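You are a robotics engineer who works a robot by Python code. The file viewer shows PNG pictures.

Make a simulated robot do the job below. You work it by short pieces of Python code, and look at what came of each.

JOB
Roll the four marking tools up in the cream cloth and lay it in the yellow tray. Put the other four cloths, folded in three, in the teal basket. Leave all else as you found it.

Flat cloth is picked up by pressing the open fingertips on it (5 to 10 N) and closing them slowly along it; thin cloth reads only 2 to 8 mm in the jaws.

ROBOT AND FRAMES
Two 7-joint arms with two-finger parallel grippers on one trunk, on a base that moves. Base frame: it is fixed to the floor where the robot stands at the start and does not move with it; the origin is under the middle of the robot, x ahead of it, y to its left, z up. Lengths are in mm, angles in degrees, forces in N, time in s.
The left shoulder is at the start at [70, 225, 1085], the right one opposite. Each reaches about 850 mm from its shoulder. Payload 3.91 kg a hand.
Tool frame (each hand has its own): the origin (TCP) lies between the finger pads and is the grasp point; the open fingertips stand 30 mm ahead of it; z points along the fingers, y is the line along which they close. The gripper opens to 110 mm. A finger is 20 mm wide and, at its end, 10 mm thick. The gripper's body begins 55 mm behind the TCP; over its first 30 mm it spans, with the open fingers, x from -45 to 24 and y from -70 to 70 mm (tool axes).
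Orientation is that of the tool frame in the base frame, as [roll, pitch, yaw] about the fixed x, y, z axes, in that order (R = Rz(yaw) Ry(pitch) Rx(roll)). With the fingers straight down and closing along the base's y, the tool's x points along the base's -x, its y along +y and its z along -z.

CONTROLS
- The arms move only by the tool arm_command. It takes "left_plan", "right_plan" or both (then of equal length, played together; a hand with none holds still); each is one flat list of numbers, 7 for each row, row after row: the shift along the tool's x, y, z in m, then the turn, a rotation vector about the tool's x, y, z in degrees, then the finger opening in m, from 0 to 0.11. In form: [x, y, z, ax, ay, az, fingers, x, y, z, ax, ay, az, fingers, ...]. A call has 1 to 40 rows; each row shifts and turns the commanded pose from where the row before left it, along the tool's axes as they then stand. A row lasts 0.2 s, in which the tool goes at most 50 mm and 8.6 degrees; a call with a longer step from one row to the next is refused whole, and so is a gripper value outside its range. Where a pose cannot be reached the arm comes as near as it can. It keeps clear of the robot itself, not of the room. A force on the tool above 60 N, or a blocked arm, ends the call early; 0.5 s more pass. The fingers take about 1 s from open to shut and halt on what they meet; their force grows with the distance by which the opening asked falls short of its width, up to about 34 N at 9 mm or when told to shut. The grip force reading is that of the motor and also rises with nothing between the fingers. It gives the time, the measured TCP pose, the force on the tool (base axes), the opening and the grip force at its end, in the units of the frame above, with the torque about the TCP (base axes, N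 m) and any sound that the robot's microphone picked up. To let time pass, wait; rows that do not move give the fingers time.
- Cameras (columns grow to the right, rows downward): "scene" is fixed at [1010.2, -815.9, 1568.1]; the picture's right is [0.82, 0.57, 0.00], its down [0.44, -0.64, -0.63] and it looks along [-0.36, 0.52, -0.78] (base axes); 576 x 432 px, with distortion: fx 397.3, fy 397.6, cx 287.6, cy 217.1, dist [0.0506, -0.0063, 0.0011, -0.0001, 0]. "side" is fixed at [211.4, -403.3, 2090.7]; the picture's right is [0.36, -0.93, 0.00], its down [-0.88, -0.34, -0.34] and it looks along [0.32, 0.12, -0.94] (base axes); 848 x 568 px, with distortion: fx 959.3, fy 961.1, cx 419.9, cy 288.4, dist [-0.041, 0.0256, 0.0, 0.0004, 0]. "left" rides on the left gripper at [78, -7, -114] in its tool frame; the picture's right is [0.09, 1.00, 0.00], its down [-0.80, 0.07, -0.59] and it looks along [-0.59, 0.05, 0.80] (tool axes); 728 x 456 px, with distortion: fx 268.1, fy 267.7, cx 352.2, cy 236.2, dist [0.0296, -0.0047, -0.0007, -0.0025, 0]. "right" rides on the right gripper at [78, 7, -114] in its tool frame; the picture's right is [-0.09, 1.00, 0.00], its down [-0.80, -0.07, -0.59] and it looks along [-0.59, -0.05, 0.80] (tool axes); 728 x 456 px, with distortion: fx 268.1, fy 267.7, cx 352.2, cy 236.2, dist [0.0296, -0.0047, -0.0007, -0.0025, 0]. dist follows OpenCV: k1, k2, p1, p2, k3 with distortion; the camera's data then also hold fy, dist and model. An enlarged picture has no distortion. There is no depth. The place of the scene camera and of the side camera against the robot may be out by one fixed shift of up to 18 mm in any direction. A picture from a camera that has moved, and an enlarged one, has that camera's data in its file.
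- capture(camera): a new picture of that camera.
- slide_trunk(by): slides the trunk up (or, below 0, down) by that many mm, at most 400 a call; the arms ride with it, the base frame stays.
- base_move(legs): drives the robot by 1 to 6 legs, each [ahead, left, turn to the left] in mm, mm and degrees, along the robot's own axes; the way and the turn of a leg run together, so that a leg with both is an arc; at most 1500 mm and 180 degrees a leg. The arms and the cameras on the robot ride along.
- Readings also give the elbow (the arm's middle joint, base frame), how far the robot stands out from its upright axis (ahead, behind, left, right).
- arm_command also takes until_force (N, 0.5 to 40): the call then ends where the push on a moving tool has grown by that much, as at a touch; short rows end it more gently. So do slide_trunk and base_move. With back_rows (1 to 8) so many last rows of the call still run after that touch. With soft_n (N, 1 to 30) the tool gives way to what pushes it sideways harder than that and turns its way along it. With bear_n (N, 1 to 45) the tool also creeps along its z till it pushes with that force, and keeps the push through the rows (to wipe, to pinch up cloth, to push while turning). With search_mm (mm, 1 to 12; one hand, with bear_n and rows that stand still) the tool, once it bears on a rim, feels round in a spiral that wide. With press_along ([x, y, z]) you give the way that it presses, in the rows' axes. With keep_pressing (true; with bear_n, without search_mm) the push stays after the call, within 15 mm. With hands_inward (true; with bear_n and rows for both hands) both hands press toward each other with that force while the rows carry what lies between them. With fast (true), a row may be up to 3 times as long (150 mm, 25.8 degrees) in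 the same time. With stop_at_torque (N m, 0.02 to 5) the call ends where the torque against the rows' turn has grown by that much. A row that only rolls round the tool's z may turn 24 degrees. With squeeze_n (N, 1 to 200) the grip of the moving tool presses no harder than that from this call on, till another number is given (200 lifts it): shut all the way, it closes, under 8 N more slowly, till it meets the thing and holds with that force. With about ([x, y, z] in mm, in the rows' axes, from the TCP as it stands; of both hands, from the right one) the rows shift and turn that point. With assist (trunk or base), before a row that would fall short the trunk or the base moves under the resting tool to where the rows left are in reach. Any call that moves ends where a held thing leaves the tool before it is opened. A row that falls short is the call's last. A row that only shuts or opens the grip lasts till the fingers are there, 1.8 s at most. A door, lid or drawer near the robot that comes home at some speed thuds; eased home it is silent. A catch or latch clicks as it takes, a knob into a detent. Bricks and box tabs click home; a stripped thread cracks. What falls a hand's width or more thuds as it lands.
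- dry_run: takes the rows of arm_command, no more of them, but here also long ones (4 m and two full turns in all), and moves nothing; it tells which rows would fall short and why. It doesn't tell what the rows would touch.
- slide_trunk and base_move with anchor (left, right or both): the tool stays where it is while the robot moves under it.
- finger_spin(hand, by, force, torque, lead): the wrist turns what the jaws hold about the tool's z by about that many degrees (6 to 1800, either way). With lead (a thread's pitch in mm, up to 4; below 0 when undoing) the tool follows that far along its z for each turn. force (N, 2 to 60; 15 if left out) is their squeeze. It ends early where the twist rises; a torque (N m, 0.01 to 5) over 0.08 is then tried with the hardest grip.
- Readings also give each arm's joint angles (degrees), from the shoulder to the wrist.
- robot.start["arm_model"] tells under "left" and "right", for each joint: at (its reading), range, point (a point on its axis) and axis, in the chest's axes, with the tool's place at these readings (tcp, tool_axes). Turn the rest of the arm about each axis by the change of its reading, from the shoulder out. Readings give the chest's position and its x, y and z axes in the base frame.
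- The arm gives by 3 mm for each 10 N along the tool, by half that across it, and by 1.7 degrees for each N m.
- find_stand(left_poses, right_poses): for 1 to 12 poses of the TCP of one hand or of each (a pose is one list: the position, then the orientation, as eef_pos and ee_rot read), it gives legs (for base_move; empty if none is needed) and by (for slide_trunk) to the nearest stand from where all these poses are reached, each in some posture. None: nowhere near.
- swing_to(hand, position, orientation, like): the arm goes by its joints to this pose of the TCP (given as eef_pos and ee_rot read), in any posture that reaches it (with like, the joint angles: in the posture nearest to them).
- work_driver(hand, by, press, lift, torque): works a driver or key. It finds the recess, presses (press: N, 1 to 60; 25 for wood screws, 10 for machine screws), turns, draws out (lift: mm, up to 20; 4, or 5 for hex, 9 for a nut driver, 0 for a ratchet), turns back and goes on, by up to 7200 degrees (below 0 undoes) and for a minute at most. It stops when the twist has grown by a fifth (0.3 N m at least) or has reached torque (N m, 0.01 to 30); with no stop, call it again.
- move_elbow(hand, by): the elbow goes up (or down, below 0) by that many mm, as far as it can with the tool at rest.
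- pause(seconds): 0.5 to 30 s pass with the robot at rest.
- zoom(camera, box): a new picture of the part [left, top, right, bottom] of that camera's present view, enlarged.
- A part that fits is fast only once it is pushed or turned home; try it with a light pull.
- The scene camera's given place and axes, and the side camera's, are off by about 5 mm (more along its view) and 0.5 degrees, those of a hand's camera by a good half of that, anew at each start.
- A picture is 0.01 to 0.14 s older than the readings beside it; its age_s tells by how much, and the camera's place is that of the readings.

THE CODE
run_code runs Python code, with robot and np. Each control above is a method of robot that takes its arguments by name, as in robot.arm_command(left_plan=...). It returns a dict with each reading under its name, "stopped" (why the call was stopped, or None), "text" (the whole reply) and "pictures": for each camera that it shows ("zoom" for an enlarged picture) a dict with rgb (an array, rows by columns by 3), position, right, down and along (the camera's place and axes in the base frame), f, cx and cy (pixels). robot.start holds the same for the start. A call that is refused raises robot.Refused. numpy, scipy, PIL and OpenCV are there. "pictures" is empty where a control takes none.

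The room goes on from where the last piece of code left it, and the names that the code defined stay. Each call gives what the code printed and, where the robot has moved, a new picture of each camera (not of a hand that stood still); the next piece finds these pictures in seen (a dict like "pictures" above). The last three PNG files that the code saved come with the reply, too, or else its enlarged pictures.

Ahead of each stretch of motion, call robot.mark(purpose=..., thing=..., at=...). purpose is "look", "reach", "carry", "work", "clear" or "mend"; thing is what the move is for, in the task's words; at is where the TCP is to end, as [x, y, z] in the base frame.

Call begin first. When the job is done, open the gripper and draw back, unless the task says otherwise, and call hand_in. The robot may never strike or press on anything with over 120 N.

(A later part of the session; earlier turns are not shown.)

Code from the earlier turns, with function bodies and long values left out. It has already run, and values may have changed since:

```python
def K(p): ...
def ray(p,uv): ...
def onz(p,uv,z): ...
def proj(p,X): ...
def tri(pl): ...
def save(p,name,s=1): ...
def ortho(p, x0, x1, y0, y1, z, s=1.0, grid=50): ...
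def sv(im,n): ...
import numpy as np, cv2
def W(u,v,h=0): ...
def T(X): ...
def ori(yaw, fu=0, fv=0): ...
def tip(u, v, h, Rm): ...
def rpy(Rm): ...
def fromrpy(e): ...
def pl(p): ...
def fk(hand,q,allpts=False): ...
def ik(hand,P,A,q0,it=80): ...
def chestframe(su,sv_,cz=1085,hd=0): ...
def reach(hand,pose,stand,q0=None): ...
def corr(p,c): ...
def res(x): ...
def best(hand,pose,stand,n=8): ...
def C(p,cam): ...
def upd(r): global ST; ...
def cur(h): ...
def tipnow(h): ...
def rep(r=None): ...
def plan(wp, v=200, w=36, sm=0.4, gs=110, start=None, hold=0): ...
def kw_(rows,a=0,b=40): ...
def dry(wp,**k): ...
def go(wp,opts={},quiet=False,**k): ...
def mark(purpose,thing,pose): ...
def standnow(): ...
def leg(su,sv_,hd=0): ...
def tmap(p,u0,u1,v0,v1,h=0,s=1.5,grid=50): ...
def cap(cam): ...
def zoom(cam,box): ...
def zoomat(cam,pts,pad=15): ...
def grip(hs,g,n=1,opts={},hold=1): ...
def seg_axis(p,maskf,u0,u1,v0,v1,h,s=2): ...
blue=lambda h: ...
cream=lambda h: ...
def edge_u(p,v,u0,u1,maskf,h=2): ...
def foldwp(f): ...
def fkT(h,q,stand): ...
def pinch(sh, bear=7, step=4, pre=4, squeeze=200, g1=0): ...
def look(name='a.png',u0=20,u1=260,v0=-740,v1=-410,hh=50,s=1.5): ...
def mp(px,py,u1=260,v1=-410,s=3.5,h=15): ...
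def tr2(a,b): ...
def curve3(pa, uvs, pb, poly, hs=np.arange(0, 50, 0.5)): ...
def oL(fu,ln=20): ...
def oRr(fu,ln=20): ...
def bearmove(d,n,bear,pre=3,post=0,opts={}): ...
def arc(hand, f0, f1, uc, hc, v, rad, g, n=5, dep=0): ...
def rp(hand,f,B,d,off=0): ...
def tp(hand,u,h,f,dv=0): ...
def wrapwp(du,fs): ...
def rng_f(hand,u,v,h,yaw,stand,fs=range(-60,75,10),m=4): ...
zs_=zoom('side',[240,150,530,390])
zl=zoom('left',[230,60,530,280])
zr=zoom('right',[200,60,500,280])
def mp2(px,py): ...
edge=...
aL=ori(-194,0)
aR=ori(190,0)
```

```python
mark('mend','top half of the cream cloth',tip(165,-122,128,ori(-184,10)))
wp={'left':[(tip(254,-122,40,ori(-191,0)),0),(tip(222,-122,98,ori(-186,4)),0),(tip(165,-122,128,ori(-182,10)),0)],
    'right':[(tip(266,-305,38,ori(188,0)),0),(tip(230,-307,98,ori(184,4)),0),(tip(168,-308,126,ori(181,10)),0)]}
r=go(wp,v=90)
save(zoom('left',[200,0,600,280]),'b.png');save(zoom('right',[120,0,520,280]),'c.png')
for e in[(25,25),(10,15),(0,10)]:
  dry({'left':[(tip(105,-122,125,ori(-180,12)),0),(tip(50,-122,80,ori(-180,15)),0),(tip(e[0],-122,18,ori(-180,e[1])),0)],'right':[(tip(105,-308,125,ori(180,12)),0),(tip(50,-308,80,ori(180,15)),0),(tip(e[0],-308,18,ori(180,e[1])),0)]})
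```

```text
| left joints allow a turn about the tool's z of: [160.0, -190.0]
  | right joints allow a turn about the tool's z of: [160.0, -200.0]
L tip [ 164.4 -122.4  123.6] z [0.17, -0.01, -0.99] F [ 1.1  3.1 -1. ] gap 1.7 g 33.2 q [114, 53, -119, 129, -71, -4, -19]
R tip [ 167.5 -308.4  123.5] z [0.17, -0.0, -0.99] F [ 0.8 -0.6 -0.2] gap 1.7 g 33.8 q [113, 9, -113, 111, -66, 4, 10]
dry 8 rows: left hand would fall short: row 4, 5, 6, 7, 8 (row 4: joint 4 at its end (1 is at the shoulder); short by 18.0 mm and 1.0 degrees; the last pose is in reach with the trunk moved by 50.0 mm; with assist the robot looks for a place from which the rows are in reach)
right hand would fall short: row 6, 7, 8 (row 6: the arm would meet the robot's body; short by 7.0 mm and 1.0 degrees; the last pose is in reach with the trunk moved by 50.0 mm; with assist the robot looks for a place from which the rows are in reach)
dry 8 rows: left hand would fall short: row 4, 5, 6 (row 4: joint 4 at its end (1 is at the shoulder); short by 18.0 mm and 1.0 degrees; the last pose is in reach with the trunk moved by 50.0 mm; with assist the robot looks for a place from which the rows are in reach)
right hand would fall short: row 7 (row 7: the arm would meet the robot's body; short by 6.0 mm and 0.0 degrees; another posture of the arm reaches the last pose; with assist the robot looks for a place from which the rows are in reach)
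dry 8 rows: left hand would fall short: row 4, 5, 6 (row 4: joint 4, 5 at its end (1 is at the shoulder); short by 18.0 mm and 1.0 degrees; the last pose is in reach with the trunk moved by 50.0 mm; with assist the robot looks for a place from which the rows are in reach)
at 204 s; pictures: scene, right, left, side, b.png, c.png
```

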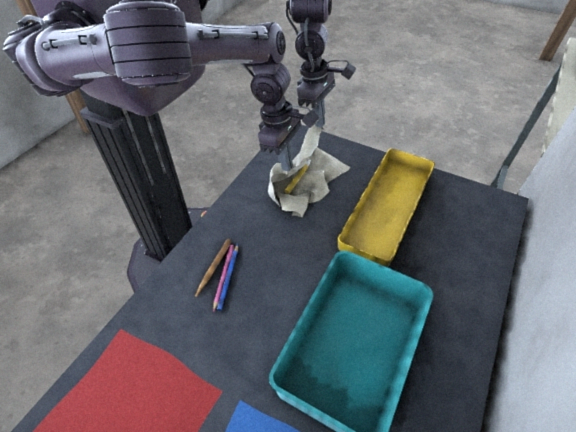

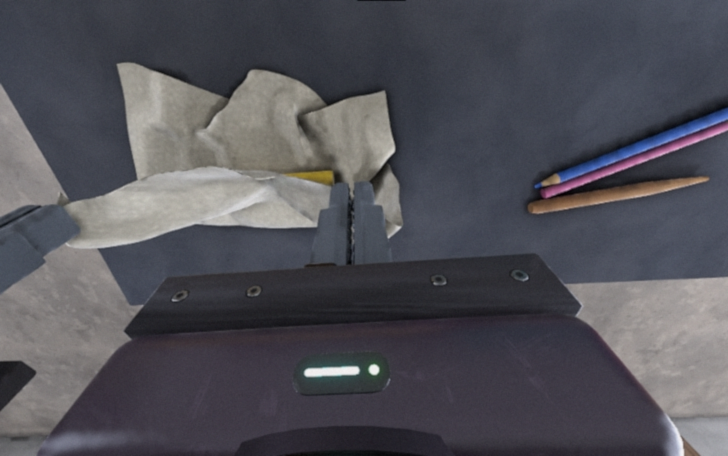

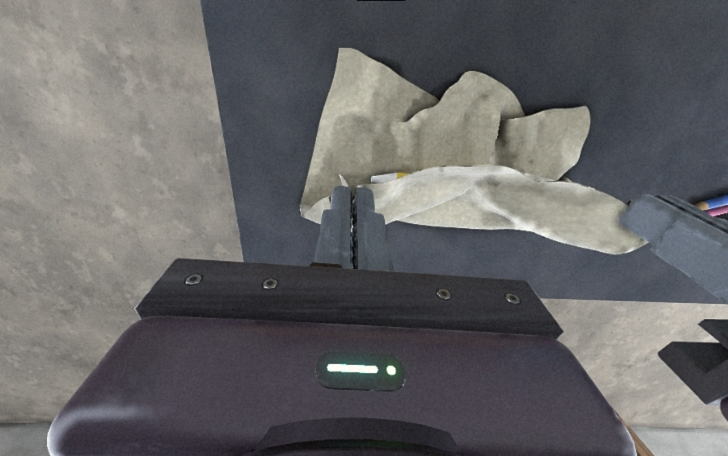

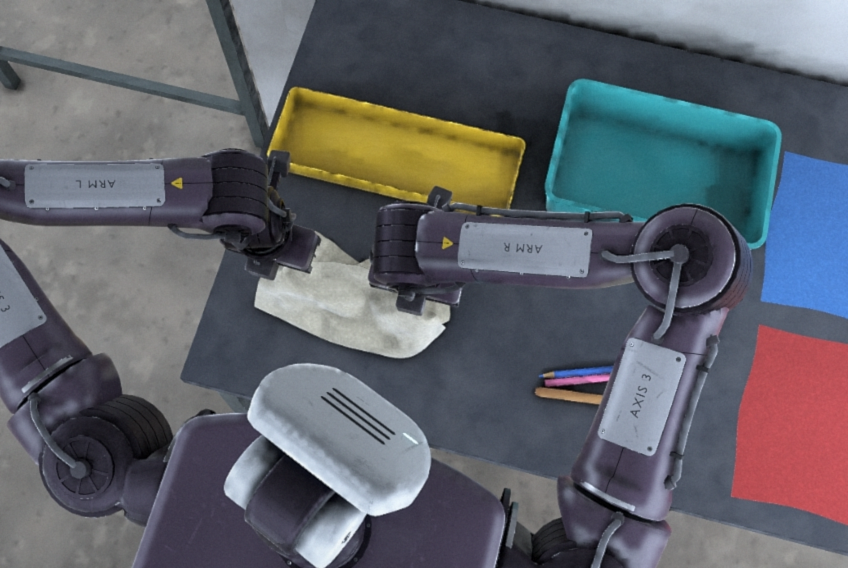

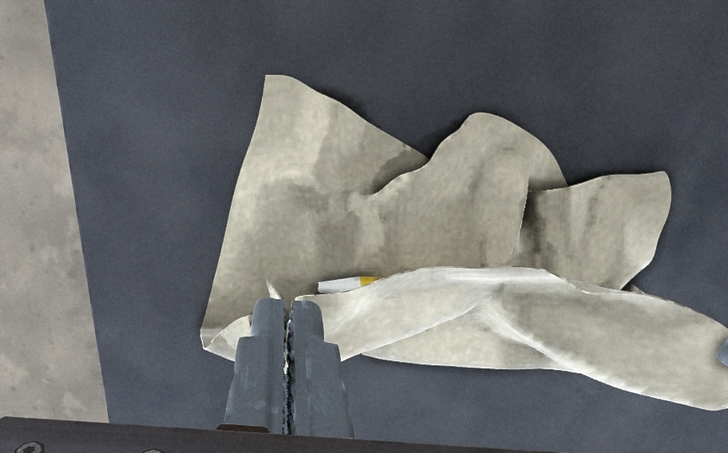

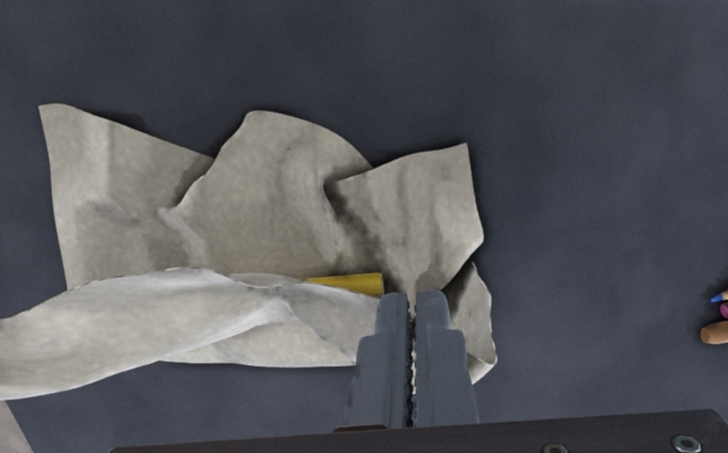

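```python
mark('mend','top half of the cream cloth',tip(0,-122,14,ori(-180,22)))
r=upd(robot.slide_trunk(by=65,anchor='both'));rep(r)
def openwp(e,f):return {'left':[(tip(100,-122,122,ori(-180,12)),0),(tip(38,-122,78,ori(-180,15)),0),(tip(e,-122,16,ori(-180,f)),0)],'right':[(tip(100,-308,122,ori(180,12)),0),(tip(38,-308,78,ori(180,15)),0),(tip(e,-308,16,ori(180,f)),0)]}
for f in(35,25,15):
    d=dry(openwp(-2,f),v=90)
    if 'every row' in d['text']:break
if 'every row' in d['text']:
    r=go(openwp(-2,f),v=90)
    save(zoom('left',[200,0,600,280]),'b.png');save(zoom('right',[120,0,520,280]),'c.png')
```

```text
L tip [ 164.7 -122.5  122.8] z [0.17, -0.01, -0.99] F [ 1.6  3.6 -1.6] gap 1.7 g 34.1 q [106, 50, -124, 125, -63, -13, -22]
R tip [ 168.  -308.7  123.1] z [0.18, 0.0, -0.98] F [-0.4  0.3 -0.1] gap 1.7 g 34.3 q [106, 6, -119, 108, -61, -3, 9]
dry 15 rows: right hand would fall short: row 11, 12, 13, 14, 15 (row 11: the arm would meet the robot's body; short by 14.0 mm and 3.0 degrees; another posture of the arm reaches the last pose; with assist the robot looks for a place from which the rows are in reach)
dry 15 rows: right hand would fall short: row 12, 13, 14, 15 (row 12: the arm would meet the robot's body; short by 17.0 mm and 2.0 degrees; another posture of the arm reaches the last pose; with assist the robot looks for a place from which the rows are in reach)
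dry 15 rows: every row is in reach
  | left joints allow a turn about the tool's z of: [150.0, -230.0]
  | right joints allow a turn about the tool's z of: [140.0, -10.0]
L tip [  -2.8 -121.9   16.8] z [0.26, 0.0, -0.97] F [2.1 3.8 1.3] gap 1.7 g 33.8 q [68, 63, -126, 137, -39, -58, -39]
R tip [  -2.6 -307.3   16.6] z [0.25, 0.0, -0.97] F [ 1.  -0.6  0.9] gap 1.7 g 34.0 q [80, -8, -124, 115, -73, -35, 36]
at 209 s; pictures: scene, right, left, side, b.png, c.png
```

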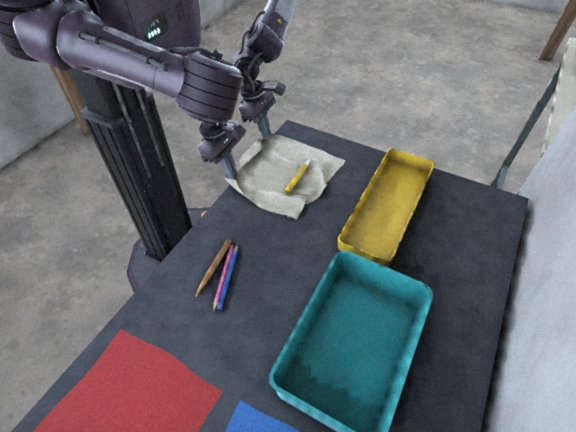

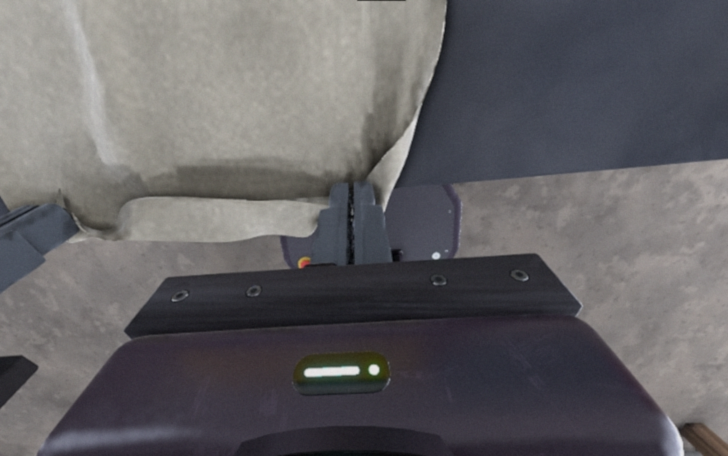

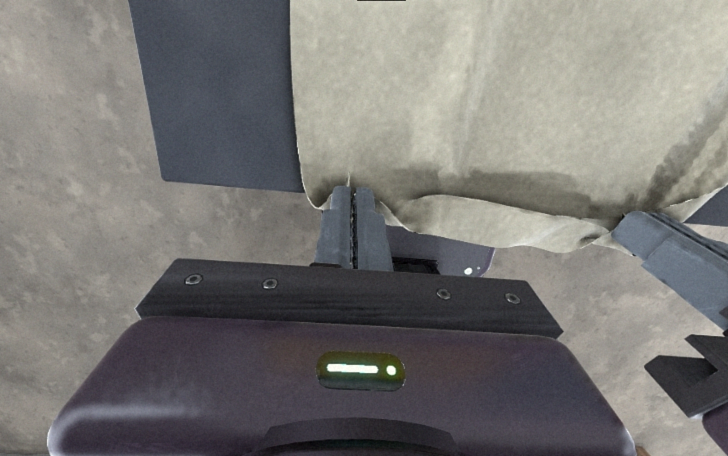

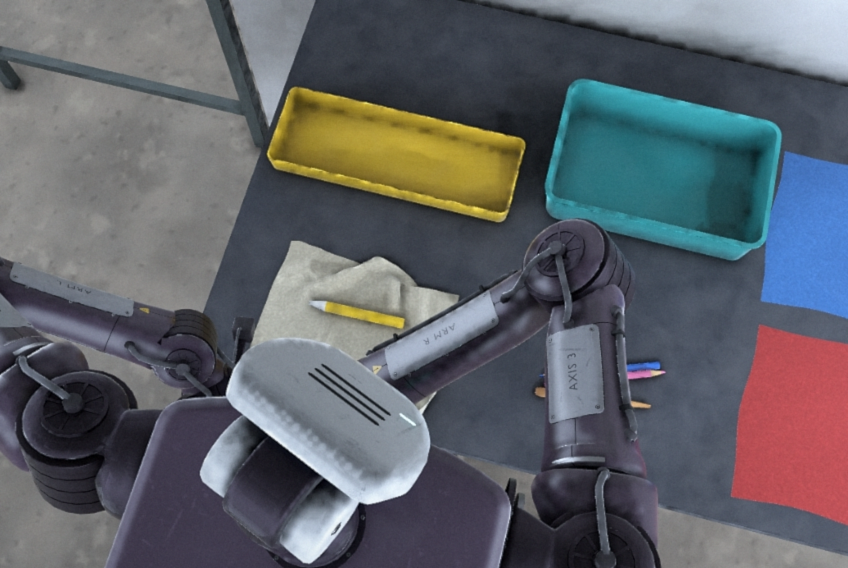

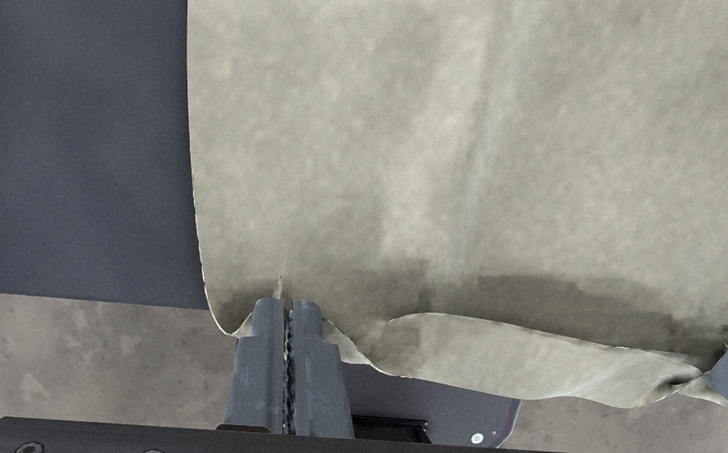

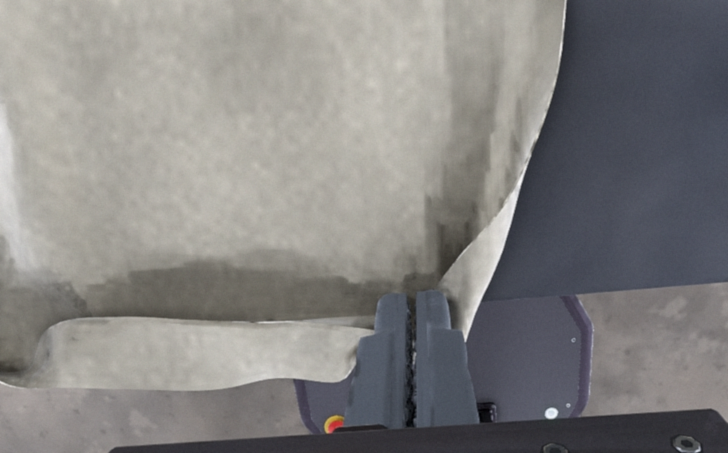

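```python
import time, inspect
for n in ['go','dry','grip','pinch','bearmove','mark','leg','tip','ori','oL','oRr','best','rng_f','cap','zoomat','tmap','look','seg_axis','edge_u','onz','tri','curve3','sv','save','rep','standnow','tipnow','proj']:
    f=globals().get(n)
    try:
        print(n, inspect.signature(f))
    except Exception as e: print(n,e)
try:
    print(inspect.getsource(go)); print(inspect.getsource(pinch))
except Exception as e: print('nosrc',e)
print(tipnow('left'),tipnow('right'),standnow())
ps=cap('scene'); save(ps,'s.png',2)
pl_=cap('left'); save(pl_,'l.png',1.5)
pr_=cap('right'); save(pr_,'r.png',1.5)
```

```text
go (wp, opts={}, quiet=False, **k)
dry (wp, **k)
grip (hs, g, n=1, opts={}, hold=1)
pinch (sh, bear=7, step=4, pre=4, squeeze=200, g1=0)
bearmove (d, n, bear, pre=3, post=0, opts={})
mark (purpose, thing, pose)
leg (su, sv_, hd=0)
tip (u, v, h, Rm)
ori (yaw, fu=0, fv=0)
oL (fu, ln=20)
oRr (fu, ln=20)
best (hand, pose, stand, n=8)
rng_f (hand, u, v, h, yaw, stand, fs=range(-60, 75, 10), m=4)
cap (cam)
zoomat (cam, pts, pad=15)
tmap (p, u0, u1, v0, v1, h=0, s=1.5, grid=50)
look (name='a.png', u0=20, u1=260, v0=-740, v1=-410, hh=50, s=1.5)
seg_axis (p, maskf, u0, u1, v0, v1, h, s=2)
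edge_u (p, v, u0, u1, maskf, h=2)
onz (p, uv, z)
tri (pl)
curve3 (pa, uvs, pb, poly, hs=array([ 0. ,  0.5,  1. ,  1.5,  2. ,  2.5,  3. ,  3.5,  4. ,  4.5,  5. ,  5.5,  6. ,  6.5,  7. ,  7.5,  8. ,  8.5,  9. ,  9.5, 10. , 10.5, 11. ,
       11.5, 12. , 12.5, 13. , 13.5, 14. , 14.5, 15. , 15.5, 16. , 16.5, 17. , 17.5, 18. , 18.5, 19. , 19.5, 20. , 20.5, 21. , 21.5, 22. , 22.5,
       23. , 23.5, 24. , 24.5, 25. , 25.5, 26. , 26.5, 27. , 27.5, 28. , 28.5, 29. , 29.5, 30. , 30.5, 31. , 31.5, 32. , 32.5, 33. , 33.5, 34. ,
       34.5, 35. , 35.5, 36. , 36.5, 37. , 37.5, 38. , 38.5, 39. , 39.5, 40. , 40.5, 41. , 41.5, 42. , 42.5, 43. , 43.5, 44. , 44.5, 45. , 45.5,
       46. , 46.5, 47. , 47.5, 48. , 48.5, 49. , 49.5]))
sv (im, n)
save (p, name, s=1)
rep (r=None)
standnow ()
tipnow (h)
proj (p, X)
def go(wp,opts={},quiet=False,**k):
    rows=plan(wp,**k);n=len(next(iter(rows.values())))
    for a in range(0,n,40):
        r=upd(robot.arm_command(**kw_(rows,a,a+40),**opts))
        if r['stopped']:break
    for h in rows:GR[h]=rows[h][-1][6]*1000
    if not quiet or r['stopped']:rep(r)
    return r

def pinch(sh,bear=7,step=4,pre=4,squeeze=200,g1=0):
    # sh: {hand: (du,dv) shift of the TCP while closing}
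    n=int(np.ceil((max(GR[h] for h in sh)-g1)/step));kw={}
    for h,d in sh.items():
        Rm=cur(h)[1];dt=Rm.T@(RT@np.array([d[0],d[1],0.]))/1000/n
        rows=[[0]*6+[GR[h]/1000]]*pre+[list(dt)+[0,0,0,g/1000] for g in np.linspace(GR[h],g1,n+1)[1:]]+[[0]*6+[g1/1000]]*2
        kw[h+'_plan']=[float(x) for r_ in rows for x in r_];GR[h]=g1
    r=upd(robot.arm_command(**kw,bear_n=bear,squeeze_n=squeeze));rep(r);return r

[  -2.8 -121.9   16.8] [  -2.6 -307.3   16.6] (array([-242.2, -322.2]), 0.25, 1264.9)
at 209 s; pictures: s.png, l.png, r.png
```

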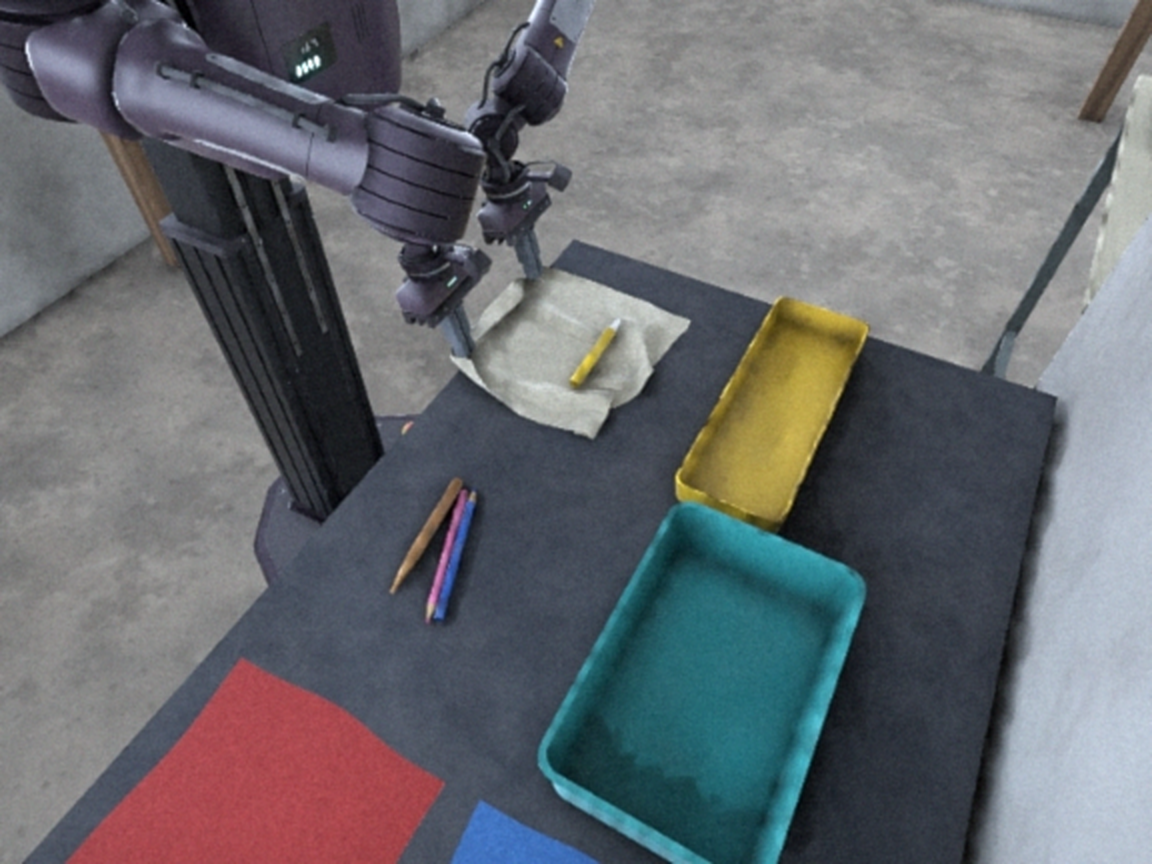

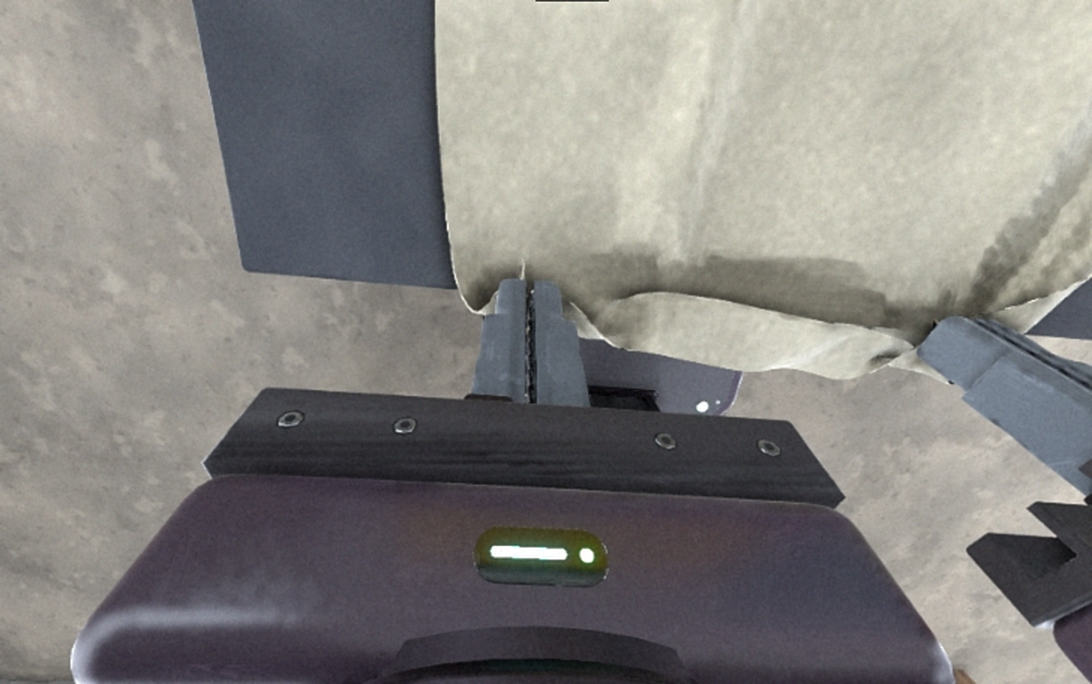

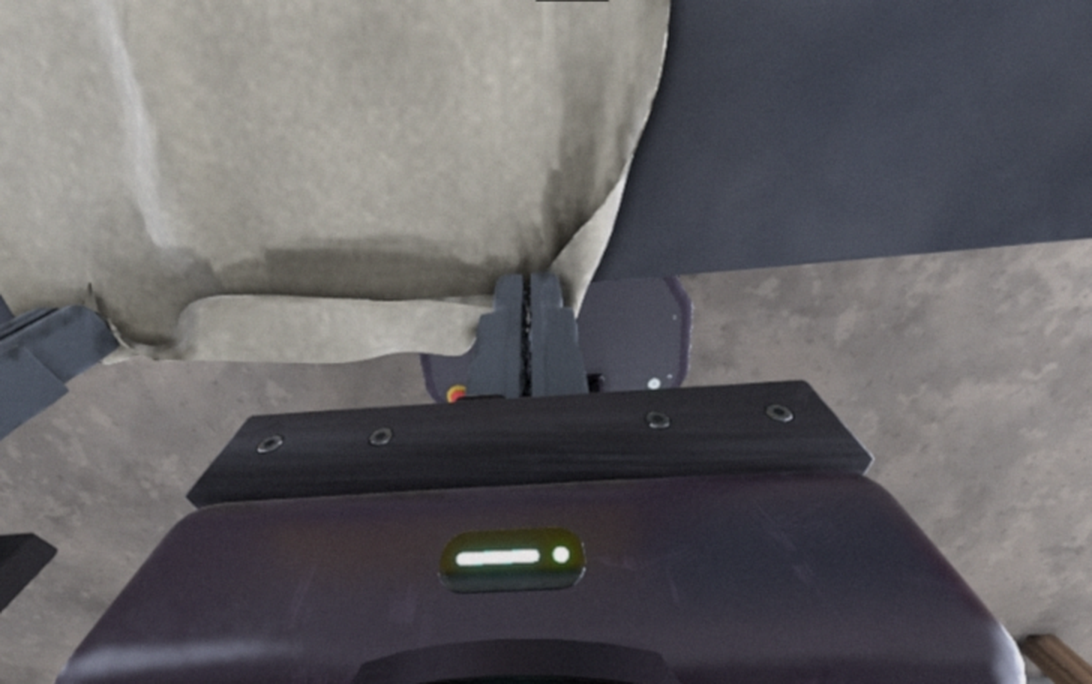

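```python
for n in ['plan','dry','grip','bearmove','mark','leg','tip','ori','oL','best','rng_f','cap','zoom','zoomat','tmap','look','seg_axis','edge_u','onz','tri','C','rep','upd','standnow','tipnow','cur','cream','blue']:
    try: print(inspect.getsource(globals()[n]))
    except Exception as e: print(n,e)
p=zoomat('scene',[(-30,-40,0),(280,-40,0),(280,-700,0),(-30,-700,0)])
sv(tmap(p,-40,300,-720,-20,2,1.6),'a.png')
p2=cap('side'); sv(tmap(p2,-40,600,-900,0,2,1.1),'b.png')
```

```text
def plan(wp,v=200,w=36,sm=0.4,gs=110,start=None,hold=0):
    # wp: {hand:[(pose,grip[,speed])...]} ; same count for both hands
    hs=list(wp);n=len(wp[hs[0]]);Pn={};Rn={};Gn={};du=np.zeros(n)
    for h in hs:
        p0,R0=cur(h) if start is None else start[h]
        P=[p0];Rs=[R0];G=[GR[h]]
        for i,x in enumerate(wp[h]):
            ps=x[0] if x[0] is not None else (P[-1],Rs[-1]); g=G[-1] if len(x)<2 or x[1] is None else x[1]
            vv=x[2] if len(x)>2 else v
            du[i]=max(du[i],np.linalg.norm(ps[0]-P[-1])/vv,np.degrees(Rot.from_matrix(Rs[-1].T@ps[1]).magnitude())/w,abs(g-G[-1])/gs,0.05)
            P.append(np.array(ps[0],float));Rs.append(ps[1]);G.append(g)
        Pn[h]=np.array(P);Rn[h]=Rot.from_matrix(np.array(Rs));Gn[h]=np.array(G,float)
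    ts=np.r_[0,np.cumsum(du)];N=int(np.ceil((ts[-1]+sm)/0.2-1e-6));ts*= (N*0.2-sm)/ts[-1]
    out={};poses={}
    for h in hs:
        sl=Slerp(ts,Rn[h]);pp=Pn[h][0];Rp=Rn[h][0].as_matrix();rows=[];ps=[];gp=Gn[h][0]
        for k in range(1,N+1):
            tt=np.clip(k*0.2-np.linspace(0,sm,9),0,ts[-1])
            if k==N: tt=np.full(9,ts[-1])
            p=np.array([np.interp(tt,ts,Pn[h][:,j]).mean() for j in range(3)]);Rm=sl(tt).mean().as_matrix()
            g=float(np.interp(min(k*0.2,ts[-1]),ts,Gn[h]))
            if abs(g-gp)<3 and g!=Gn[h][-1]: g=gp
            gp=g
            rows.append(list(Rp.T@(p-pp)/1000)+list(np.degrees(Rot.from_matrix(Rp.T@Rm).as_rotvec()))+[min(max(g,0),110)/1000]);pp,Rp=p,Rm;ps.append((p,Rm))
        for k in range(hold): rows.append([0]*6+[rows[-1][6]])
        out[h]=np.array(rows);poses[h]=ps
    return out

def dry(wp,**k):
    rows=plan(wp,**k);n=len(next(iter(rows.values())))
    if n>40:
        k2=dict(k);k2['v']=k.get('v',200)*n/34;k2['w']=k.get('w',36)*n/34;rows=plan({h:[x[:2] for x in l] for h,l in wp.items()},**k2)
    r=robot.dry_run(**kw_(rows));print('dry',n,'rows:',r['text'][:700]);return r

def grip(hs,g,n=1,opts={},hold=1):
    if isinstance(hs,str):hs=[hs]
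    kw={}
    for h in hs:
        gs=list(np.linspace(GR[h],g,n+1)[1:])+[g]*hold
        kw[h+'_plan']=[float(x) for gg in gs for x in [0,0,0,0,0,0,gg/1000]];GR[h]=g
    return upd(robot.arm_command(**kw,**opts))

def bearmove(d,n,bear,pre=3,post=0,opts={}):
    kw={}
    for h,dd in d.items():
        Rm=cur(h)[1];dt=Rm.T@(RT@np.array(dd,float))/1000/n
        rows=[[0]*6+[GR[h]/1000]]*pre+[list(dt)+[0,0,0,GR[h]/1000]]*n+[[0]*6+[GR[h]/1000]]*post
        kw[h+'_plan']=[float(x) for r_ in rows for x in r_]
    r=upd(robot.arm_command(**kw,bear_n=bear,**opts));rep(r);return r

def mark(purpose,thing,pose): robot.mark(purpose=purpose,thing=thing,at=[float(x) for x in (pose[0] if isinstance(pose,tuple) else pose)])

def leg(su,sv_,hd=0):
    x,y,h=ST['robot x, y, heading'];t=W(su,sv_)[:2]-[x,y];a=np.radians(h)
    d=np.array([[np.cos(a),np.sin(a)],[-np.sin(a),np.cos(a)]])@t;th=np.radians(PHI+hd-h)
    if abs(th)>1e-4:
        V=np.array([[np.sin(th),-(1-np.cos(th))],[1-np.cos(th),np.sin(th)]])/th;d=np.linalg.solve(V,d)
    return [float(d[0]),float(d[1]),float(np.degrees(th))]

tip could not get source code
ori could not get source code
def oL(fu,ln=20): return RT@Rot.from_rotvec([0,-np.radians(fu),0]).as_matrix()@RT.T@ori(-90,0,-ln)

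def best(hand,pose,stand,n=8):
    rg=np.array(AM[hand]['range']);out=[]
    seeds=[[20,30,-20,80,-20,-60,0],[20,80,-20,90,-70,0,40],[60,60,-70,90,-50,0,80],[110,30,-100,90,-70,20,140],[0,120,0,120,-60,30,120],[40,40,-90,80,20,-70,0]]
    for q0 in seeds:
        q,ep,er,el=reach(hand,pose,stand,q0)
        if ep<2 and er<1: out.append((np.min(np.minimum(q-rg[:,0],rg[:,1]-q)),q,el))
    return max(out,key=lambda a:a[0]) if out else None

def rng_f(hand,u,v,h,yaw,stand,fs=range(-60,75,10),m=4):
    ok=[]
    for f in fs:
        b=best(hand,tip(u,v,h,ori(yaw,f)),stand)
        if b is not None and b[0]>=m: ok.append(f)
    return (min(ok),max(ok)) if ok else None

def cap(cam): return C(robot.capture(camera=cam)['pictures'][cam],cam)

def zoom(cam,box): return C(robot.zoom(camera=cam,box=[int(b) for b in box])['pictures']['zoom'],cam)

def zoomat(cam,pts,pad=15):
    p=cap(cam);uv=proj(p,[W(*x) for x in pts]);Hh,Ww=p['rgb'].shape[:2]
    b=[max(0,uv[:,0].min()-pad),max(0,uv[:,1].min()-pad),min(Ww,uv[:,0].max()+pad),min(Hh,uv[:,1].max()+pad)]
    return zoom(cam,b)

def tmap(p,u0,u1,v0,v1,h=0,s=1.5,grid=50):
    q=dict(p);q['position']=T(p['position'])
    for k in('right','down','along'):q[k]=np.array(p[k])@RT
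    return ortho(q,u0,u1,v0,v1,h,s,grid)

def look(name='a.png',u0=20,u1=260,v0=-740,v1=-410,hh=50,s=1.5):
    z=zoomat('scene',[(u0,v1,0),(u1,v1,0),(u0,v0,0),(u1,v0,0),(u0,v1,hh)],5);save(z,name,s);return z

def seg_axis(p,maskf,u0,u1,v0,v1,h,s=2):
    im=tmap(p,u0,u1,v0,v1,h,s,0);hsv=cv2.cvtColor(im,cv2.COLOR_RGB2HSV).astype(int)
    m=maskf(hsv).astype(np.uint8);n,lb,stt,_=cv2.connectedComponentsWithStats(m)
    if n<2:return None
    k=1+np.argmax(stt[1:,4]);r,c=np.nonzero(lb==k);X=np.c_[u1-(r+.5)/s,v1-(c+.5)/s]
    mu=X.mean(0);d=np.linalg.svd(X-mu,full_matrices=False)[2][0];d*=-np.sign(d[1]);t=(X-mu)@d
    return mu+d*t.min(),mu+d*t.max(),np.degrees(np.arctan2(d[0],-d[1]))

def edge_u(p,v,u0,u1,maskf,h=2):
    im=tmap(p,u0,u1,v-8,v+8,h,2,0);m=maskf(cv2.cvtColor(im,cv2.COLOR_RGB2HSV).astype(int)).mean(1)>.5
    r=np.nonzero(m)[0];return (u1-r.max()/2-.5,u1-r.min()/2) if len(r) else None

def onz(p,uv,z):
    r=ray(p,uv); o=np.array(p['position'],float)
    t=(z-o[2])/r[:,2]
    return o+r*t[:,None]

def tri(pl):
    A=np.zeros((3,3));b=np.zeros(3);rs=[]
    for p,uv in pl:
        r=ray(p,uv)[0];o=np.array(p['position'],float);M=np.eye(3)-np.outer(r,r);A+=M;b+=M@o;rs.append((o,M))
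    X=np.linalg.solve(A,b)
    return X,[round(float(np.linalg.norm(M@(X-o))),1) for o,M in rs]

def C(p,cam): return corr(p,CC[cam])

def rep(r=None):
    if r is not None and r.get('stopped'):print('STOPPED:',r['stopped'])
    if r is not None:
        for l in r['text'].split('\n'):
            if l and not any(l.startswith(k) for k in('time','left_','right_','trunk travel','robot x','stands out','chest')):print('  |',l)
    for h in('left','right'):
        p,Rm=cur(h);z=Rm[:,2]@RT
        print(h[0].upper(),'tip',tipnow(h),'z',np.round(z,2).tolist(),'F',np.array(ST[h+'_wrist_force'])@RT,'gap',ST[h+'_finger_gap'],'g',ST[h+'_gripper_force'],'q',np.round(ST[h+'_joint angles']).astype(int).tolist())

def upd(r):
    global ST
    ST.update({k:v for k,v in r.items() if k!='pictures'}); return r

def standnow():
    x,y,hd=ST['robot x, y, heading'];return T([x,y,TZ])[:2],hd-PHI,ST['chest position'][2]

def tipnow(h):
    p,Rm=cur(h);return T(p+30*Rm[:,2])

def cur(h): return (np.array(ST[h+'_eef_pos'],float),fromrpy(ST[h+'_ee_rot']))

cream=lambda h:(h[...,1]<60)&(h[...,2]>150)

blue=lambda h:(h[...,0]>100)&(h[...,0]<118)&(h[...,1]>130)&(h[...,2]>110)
at 209 s; pictures: a.png, b.png
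```

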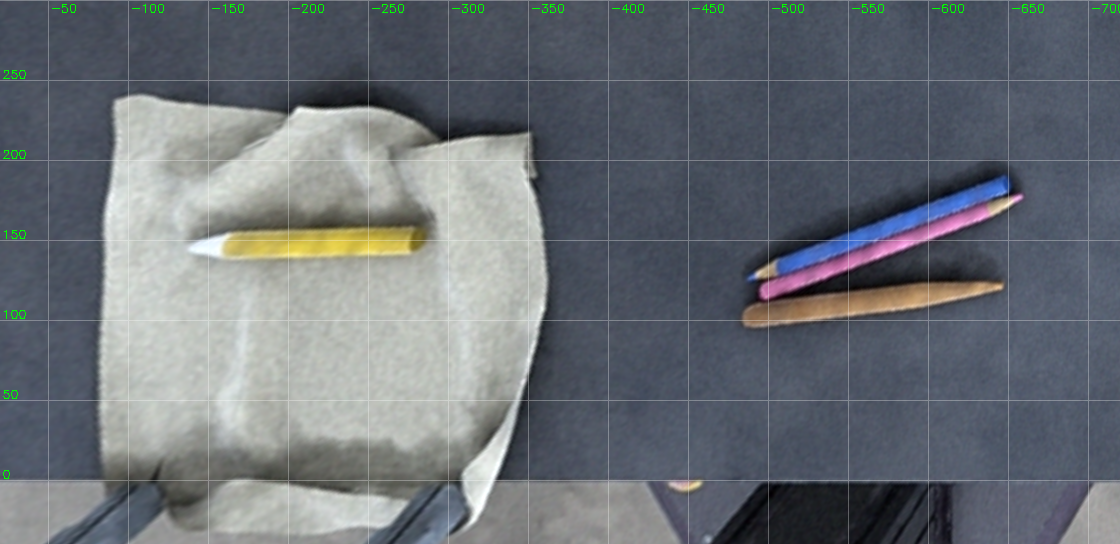

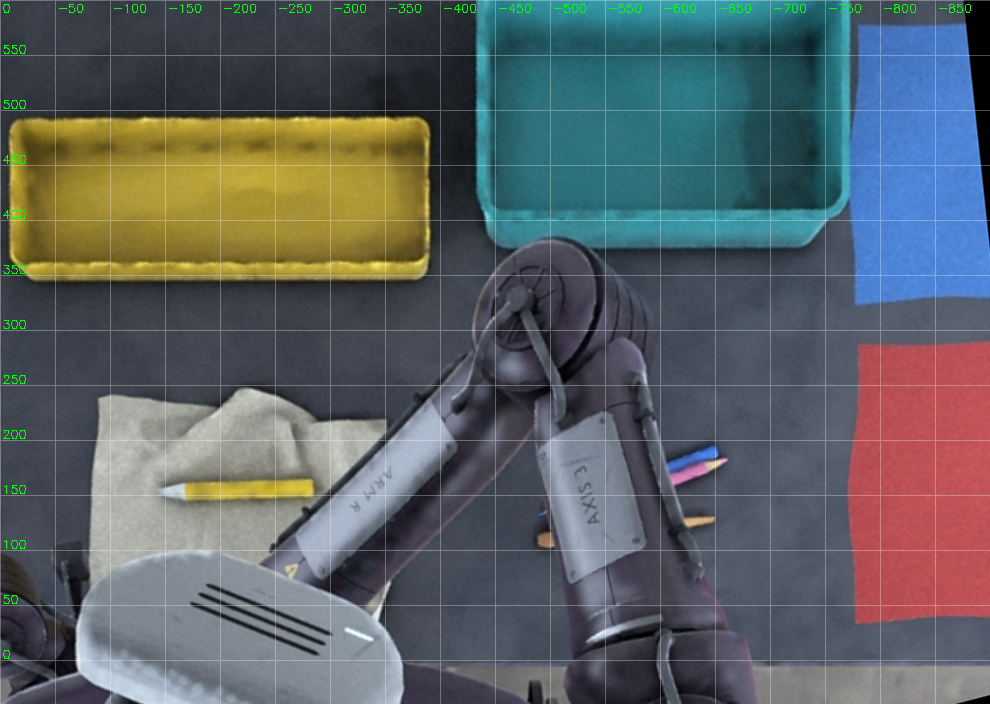

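```python
p=zoomat('scene',[(80,-470,0),(210,-470,0),(210,-680,0),(80,-680,0)])
pink=lambda h:(h[...,0]>150)&(h[...,0]<175)&(h[...,1]>70)&(h[...,2]>130)
wood=lambda h:(h[...,0]>6)&(h[...,0]<22)&(h[...,1]>90)&(h[...,2]>90)
yel=lambda h:(h[...,0]>20)&(h[...,0]<34)&(h[...,1]>120)&(h[...,2]>120)
for n,m,hh in (('blue',blue,6),('pink',pink,6),('wood',wood,7)):
    print(n,seg_axis(p,m,80,210,-680,-470,hh))
sv(tmap(p,80,210,-680,-470,6,4,20),'a.png')
Rp=ori(90+19)
wp={'right':[((cur('right')),34),(tip(10,-315,70,ori(175,10)),32),(tip(148,-575,55,Rp),32)],
    'left':[((cur('left')),34),(tip(10,-115,70,ori(-180,10)),46),(tip(170,10,130,ori(-180,10)),46)]}
dry(wp)
st=(-242,-322,1265)
for u in (100,125):
    print(best('right',tip(u,-220,5,ori(90)),st))
for u,f in ((235,10),(300,15),(300,0),(120,0),(120,-20),(120,-35)):
    a=best('left',tip(u,-110,5,ori(-180,f)),st);b=best('right',tip(u,-330,5,ori(180,f)),st)
    print(u,f,None if a is None else round(a[0]),None if b is None else round(b[0]))
```

```text
blue (array([ 134.8, -508.1]), array([ 188. , -652.3]), np.float64(20.262099704752693))
pink (array([ 118.5, -498. ]), array([ 171. , -639.8]), np.float64(20.31813661758093))
wood (array([ 105. , -488.4]), array([ 125.1, -648.3]), np.float64(7.153810306763655))
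dry 15 rows: every row is in reach
(np.float64(14.72106331666139), array([  4.9,  -8.3, -45.3,  88.4, -15.1, -98.1, -29.2]), array([-135.3, -488.7,  195.2]))
(np.float64(12.62367771862269), array([  7.7, -10.4, -42. ,  84.3, -17.7, -97.4, -29.4]), array([-120.6, -478.8,  199.8]))
235 10 27 21
300 15 33 26
300 0 23 20
120 0 19 17
120 -20 14 15
120 -35 8 10
at 209 s; pictures: scene, side, a.png
```

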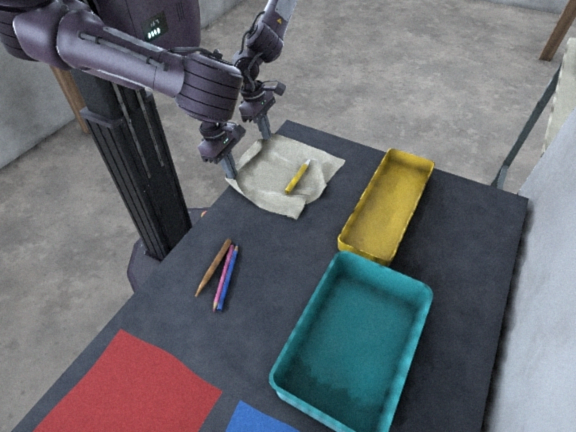

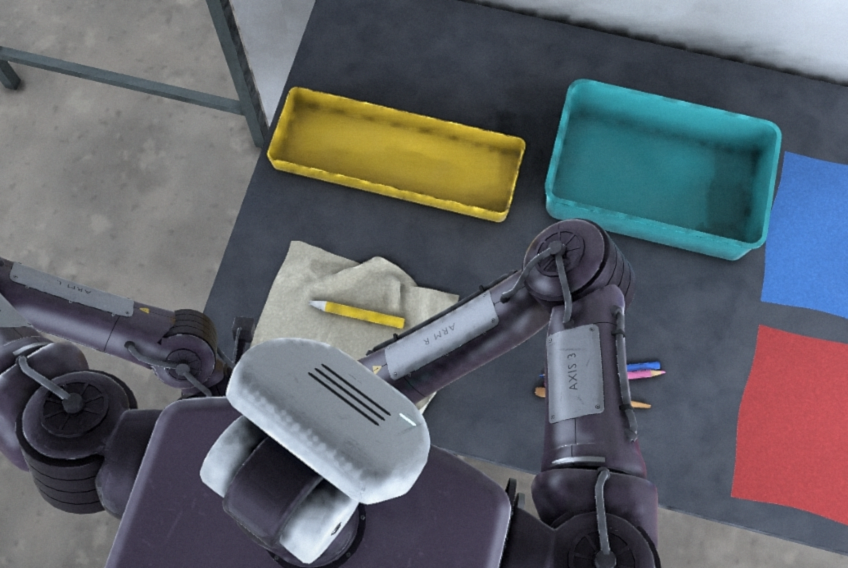

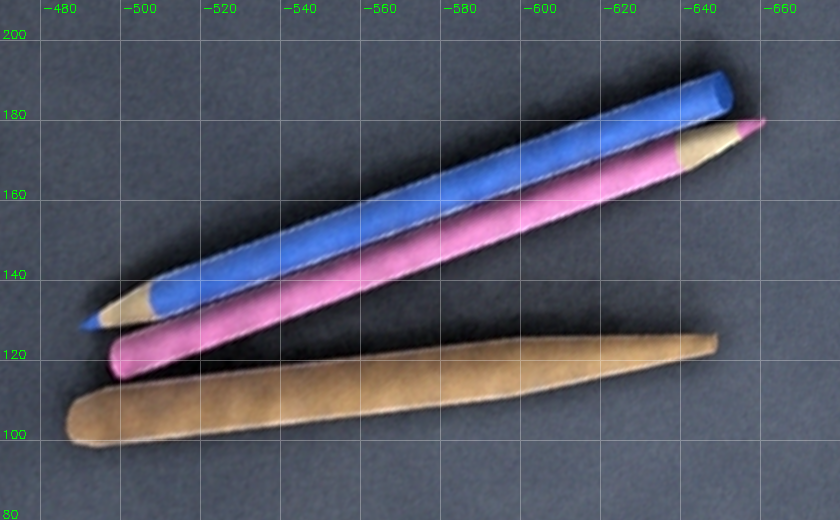

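```python
Rp=ori(90+20.3)
tgt=tip(155.5,-581,45,Rp)
mark('reach','two pencils (marking tools)',tgt)
wp={'right':[((cur('right')),30),(tip(10,-315,70,ori(175,10)),30),(tgt,30)],
    'left':[((cur('left')),30),(tip(10,-115,70,ori(-180,10)),46),(tip(190,30,120,ori(-180,10)),46)]}
go(wp)
p=cap('right'); sv(tmap(p,80,230,-680,-470,6,4,20),'a.png')
print(seg_axis(p,blue,80,230,-680,-470,6),seg_axis(p,pink,80,230,-680,-470,6))
p=zoomat('scene',[(-60,-40,0),(280,-40,0),(280,-420,0),(-60,-420,0)])
sv(tmap(p,-70,300,-420,-20,2,2),'b.png')
```

```text
| left joints allow a turn about the tool's z of: [110.0, -230.0]
  | right joints allow a turn about the tool's z of: [140.0, -210.0]
L tip [190.   29.2 120.5] z [0.18, -0.0, -0.98] F [1.5 1.2 0.9] gap 45.5 g 0.0 q [89, 77, -104, 114, -68, -12, -56]
R tip [ 154.6 -581.6   44.9] z [0.01, 0.0, -1.0] F [ 0.   1.8 -0.1] gap 29.6 g 0.0 q [92, 57, -123, 111, -60, -10, 31]
(array([ 137.2, -510.8]), array([ 189.5, -651.9]), np.float64(20.34259835845195)) (array([ 122.4, -502.2]), array([ 173.3, -642.2]), np.float64(20.00278113538779))
at 214 s; pictures: scene, right, left, side, a.png, b.png
```

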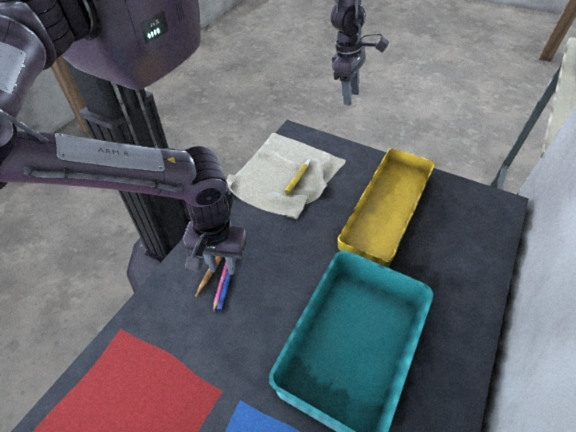

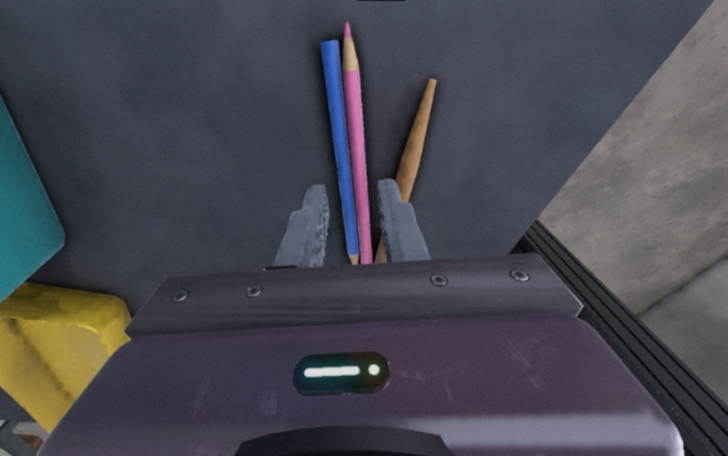

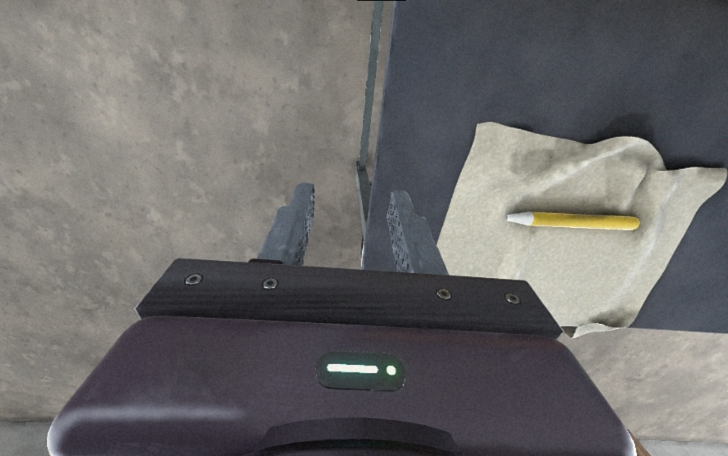

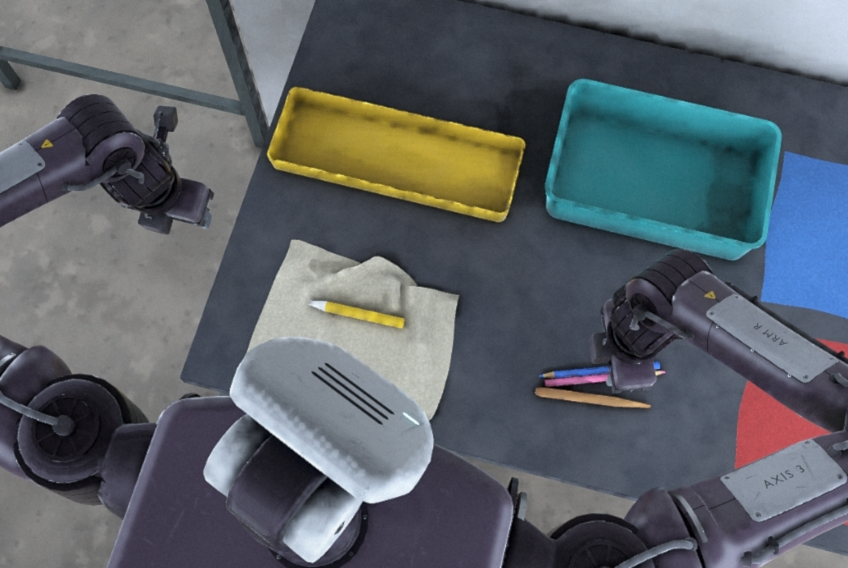

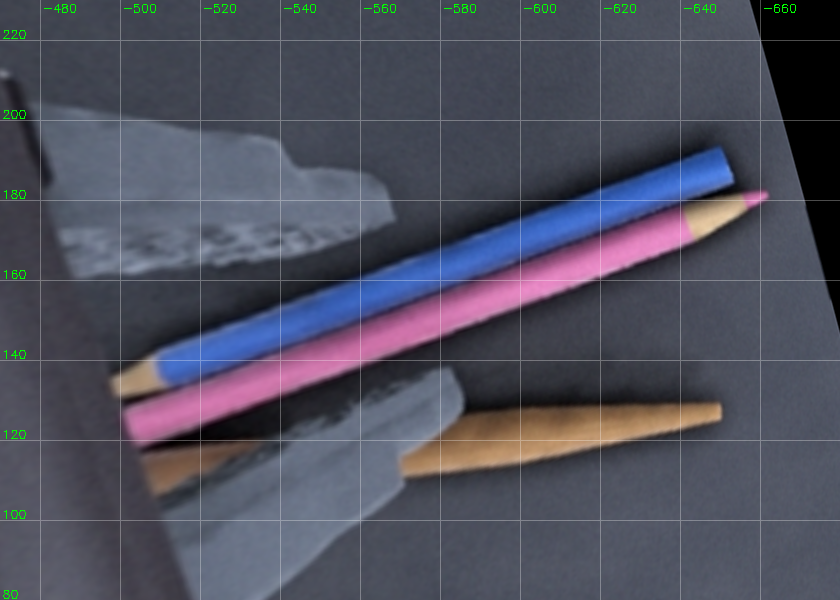

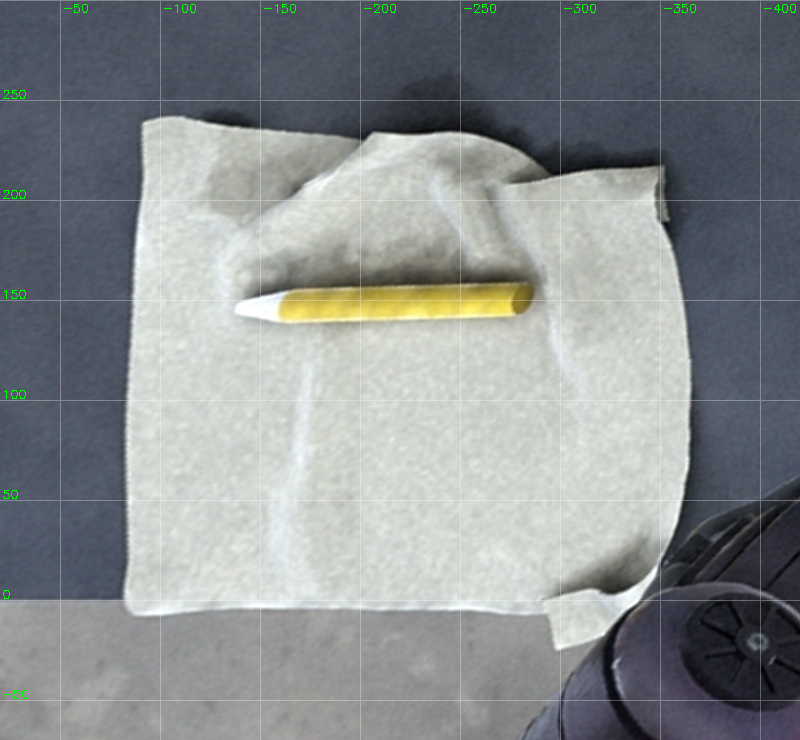

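```python
tgt=tip(157.2,-581,3.2,Rp)
mark('reach','two pencils (marking tools)',tgt)
go({'right':[(tip(157.2,-581,22,Rp),30),(tgt,30,90)]},quiet=True)
r=grip('right',0,hold=1,opts=dict(squeeze_n=12));rep(r)
dry({'right':[(tip(155,-575,45,Rp),0),(tip(120,-260,45,ori(91.5)),0),(tip(118,-223,25,ori(91.5)),0),(tip(118,-223,5,ori(91.5)),0)]})
```

```text
| right joints allow a turn about the tool's z of: [150.0, -210.0]
L tip [189.9  29.3 120.5] z [0.18, -0.0, -0.98] F [1.3 2.5 0.1] gap 45.5 g 0.2 q [89, 77, -104, 114, -68, -12, -56]
R tip [ 157.2 -580.9    3. ] z [-0.01, -0.01, -1.0] F [-0.9 -0.3  1.9] gap 20.3 g 10.1 q [86, 53, -124, 105, -55, -11, 29]
dry 13 rows: every row is in reach
at 220 s; pictures: scene, right, side
```

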